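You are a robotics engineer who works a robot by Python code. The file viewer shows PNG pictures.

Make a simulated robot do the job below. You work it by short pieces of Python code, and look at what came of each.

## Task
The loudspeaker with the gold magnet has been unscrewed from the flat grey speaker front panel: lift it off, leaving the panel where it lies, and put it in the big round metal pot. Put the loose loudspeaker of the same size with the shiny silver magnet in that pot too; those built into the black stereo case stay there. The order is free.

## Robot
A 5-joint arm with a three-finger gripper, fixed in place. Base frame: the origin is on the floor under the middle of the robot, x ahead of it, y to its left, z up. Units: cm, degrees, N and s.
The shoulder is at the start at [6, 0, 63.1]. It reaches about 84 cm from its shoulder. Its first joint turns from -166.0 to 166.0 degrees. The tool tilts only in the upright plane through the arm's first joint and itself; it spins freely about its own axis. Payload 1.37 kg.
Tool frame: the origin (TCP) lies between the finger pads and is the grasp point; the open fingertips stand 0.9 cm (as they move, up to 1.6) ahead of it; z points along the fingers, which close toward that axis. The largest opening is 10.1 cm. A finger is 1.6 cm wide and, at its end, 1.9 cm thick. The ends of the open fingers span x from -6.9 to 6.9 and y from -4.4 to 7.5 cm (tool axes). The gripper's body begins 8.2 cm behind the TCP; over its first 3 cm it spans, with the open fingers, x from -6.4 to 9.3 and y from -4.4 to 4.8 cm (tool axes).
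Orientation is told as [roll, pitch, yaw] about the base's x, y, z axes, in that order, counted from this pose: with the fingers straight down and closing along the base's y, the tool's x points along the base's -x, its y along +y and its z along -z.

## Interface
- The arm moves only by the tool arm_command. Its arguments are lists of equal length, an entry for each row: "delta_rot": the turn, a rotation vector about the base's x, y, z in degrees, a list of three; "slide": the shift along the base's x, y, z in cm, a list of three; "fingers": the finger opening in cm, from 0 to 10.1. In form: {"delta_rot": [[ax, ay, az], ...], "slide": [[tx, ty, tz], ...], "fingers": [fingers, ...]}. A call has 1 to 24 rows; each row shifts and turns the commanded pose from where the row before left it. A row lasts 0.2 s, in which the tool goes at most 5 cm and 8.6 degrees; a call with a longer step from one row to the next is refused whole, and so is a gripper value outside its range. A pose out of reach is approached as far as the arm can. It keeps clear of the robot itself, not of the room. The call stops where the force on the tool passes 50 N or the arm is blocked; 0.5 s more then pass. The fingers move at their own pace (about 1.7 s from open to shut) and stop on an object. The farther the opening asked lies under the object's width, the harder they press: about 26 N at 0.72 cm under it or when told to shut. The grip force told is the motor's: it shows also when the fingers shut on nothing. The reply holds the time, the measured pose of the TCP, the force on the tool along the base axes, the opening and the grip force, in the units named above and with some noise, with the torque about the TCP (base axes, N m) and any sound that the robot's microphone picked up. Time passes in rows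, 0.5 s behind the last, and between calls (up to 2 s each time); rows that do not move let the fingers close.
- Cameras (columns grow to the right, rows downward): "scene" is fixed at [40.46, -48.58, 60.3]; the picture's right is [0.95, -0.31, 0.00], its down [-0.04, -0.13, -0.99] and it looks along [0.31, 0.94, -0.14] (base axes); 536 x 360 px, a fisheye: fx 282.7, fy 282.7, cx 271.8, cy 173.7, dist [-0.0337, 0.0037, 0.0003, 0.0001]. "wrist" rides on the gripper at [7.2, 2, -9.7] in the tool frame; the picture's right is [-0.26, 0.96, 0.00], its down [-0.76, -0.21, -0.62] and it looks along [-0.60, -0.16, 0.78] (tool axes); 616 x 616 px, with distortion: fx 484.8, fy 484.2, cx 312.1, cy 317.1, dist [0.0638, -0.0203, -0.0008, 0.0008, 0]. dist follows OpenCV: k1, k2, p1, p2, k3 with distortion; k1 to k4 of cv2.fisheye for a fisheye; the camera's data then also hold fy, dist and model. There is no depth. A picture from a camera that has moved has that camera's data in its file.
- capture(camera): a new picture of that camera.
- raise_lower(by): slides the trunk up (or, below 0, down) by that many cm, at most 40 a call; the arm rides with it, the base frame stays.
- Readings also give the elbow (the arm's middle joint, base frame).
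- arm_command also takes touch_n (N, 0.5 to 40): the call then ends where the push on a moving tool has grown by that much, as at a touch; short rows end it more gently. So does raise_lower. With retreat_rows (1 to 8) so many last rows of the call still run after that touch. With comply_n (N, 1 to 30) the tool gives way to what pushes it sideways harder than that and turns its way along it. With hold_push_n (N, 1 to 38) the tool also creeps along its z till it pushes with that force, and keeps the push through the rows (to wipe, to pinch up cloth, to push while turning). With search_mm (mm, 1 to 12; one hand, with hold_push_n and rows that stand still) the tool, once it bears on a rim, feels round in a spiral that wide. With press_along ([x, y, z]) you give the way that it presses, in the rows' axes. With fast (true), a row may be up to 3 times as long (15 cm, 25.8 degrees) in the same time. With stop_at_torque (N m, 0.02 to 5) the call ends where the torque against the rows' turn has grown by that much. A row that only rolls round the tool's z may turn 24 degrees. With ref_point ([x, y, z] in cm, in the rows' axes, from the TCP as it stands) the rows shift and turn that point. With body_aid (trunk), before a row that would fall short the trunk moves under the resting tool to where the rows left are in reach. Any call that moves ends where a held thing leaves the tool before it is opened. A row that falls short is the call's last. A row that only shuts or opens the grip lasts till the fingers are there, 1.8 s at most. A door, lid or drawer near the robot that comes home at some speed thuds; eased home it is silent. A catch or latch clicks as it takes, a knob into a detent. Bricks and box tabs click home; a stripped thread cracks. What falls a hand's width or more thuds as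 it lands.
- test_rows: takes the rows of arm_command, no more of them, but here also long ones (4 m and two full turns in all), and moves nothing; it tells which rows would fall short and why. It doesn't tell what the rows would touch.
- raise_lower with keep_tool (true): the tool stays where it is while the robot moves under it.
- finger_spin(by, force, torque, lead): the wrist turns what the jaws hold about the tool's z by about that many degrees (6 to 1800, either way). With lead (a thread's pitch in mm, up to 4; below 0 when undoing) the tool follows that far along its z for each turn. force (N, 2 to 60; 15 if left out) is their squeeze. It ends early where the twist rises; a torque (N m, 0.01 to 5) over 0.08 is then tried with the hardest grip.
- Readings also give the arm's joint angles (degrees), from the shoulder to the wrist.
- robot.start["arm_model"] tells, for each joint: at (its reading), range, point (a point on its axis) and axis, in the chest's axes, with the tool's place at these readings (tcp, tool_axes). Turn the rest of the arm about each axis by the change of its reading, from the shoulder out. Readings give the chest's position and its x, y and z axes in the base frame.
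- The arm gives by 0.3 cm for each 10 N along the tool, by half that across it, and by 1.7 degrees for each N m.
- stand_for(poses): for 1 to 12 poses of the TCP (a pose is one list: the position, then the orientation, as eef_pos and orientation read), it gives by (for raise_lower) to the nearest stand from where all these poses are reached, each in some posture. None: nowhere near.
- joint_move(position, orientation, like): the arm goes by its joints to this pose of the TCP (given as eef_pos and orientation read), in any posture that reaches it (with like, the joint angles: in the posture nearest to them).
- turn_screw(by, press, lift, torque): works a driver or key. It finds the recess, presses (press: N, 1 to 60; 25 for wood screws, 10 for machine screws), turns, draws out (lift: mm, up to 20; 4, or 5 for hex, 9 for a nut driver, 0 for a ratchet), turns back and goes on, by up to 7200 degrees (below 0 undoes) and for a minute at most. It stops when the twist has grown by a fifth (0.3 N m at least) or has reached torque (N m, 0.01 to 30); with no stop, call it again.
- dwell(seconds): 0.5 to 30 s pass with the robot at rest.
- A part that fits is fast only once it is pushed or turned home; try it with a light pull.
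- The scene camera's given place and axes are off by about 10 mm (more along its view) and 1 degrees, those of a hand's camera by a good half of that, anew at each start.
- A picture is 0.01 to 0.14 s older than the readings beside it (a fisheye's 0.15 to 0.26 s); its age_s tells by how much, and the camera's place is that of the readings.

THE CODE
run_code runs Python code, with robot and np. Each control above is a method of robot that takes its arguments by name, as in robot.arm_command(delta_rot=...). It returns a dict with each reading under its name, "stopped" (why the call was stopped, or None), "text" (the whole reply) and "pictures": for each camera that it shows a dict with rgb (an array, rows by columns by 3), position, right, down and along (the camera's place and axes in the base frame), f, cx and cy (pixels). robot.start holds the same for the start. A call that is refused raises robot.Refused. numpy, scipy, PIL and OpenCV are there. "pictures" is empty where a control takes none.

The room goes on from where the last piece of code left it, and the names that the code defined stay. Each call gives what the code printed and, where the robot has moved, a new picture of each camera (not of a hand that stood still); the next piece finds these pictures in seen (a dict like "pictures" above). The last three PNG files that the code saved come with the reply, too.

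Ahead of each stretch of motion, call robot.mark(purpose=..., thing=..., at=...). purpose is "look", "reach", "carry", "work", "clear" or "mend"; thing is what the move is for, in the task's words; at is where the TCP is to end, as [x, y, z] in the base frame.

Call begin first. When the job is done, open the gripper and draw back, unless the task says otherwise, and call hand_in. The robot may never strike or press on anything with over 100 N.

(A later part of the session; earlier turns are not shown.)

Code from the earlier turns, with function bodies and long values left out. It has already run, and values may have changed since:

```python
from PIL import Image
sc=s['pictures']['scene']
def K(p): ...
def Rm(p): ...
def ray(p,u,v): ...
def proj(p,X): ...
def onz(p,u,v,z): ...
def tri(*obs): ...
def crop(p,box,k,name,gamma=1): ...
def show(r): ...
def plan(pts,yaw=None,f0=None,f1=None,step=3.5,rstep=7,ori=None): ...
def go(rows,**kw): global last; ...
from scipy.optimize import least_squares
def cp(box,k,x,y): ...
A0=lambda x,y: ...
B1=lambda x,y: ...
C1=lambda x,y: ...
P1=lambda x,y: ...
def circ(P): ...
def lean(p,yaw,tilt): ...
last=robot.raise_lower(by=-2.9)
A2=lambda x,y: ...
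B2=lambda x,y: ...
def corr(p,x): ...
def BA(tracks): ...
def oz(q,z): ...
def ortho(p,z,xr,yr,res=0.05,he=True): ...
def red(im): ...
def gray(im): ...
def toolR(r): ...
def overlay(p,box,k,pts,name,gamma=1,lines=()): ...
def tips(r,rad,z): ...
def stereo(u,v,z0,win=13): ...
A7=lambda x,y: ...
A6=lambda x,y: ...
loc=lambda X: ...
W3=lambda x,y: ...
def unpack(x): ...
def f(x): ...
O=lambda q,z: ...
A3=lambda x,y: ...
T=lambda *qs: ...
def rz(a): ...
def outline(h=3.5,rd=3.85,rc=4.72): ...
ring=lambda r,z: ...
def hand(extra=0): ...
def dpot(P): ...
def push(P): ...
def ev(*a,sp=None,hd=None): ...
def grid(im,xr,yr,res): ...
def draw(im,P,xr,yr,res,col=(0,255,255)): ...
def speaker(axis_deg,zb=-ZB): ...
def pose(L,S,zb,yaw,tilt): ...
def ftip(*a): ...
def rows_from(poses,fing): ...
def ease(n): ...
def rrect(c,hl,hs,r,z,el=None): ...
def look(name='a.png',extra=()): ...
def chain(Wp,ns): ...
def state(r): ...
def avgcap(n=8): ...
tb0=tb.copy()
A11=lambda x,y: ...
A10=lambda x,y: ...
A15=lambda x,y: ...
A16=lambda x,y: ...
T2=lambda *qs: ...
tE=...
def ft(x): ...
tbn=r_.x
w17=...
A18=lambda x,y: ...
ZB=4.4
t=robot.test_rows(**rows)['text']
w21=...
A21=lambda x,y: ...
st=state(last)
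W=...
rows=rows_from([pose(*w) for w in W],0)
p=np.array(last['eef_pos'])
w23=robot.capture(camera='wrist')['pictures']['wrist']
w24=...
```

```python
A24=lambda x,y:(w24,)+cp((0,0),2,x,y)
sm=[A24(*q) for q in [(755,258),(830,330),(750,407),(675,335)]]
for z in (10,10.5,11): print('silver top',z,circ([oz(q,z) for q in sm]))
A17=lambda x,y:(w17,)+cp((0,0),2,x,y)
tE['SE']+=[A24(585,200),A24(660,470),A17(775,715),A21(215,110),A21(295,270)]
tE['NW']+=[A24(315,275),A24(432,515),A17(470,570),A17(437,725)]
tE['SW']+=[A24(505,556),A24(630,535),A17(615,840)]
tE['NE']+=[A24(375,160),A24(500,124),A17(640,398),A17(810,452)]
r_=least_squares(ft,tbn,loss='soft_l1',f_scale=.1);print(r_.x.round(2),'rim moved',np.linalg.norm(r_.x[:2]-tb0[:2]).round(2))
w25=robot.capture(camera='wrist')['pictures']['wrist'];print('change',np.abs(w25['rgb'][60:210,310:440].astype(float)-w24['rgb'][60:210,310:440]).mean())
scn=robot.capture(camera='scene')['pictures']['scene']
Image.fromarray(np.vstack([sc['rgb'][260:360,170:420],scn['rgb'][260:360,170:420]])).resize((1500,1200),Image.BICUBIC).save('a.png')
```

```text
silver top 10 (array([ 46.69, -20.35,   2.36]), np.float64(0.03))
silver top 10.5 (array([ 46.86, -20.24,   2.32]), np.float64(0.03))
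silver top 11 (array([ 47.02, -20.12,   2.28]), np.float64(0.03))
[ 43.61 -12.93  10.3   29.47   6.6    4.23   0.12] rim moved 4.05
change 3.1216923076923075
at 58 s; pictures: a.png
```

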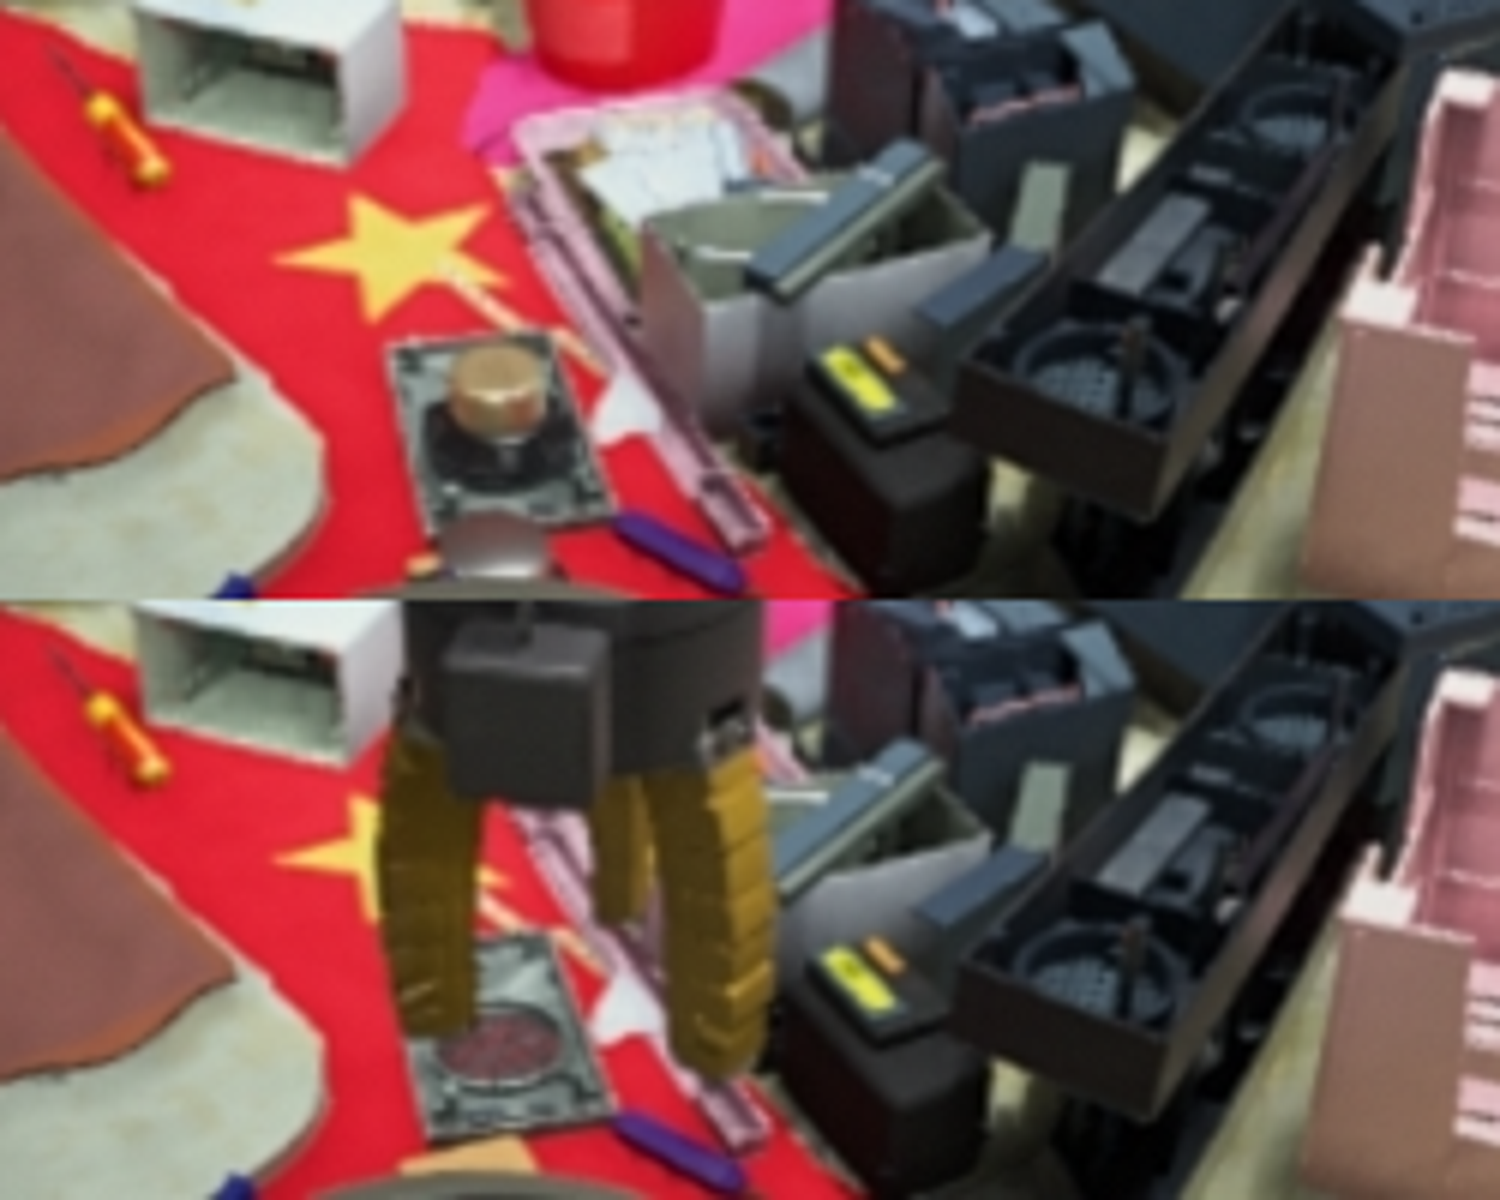

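Request:
hand_in()

```text
Handed in.
```

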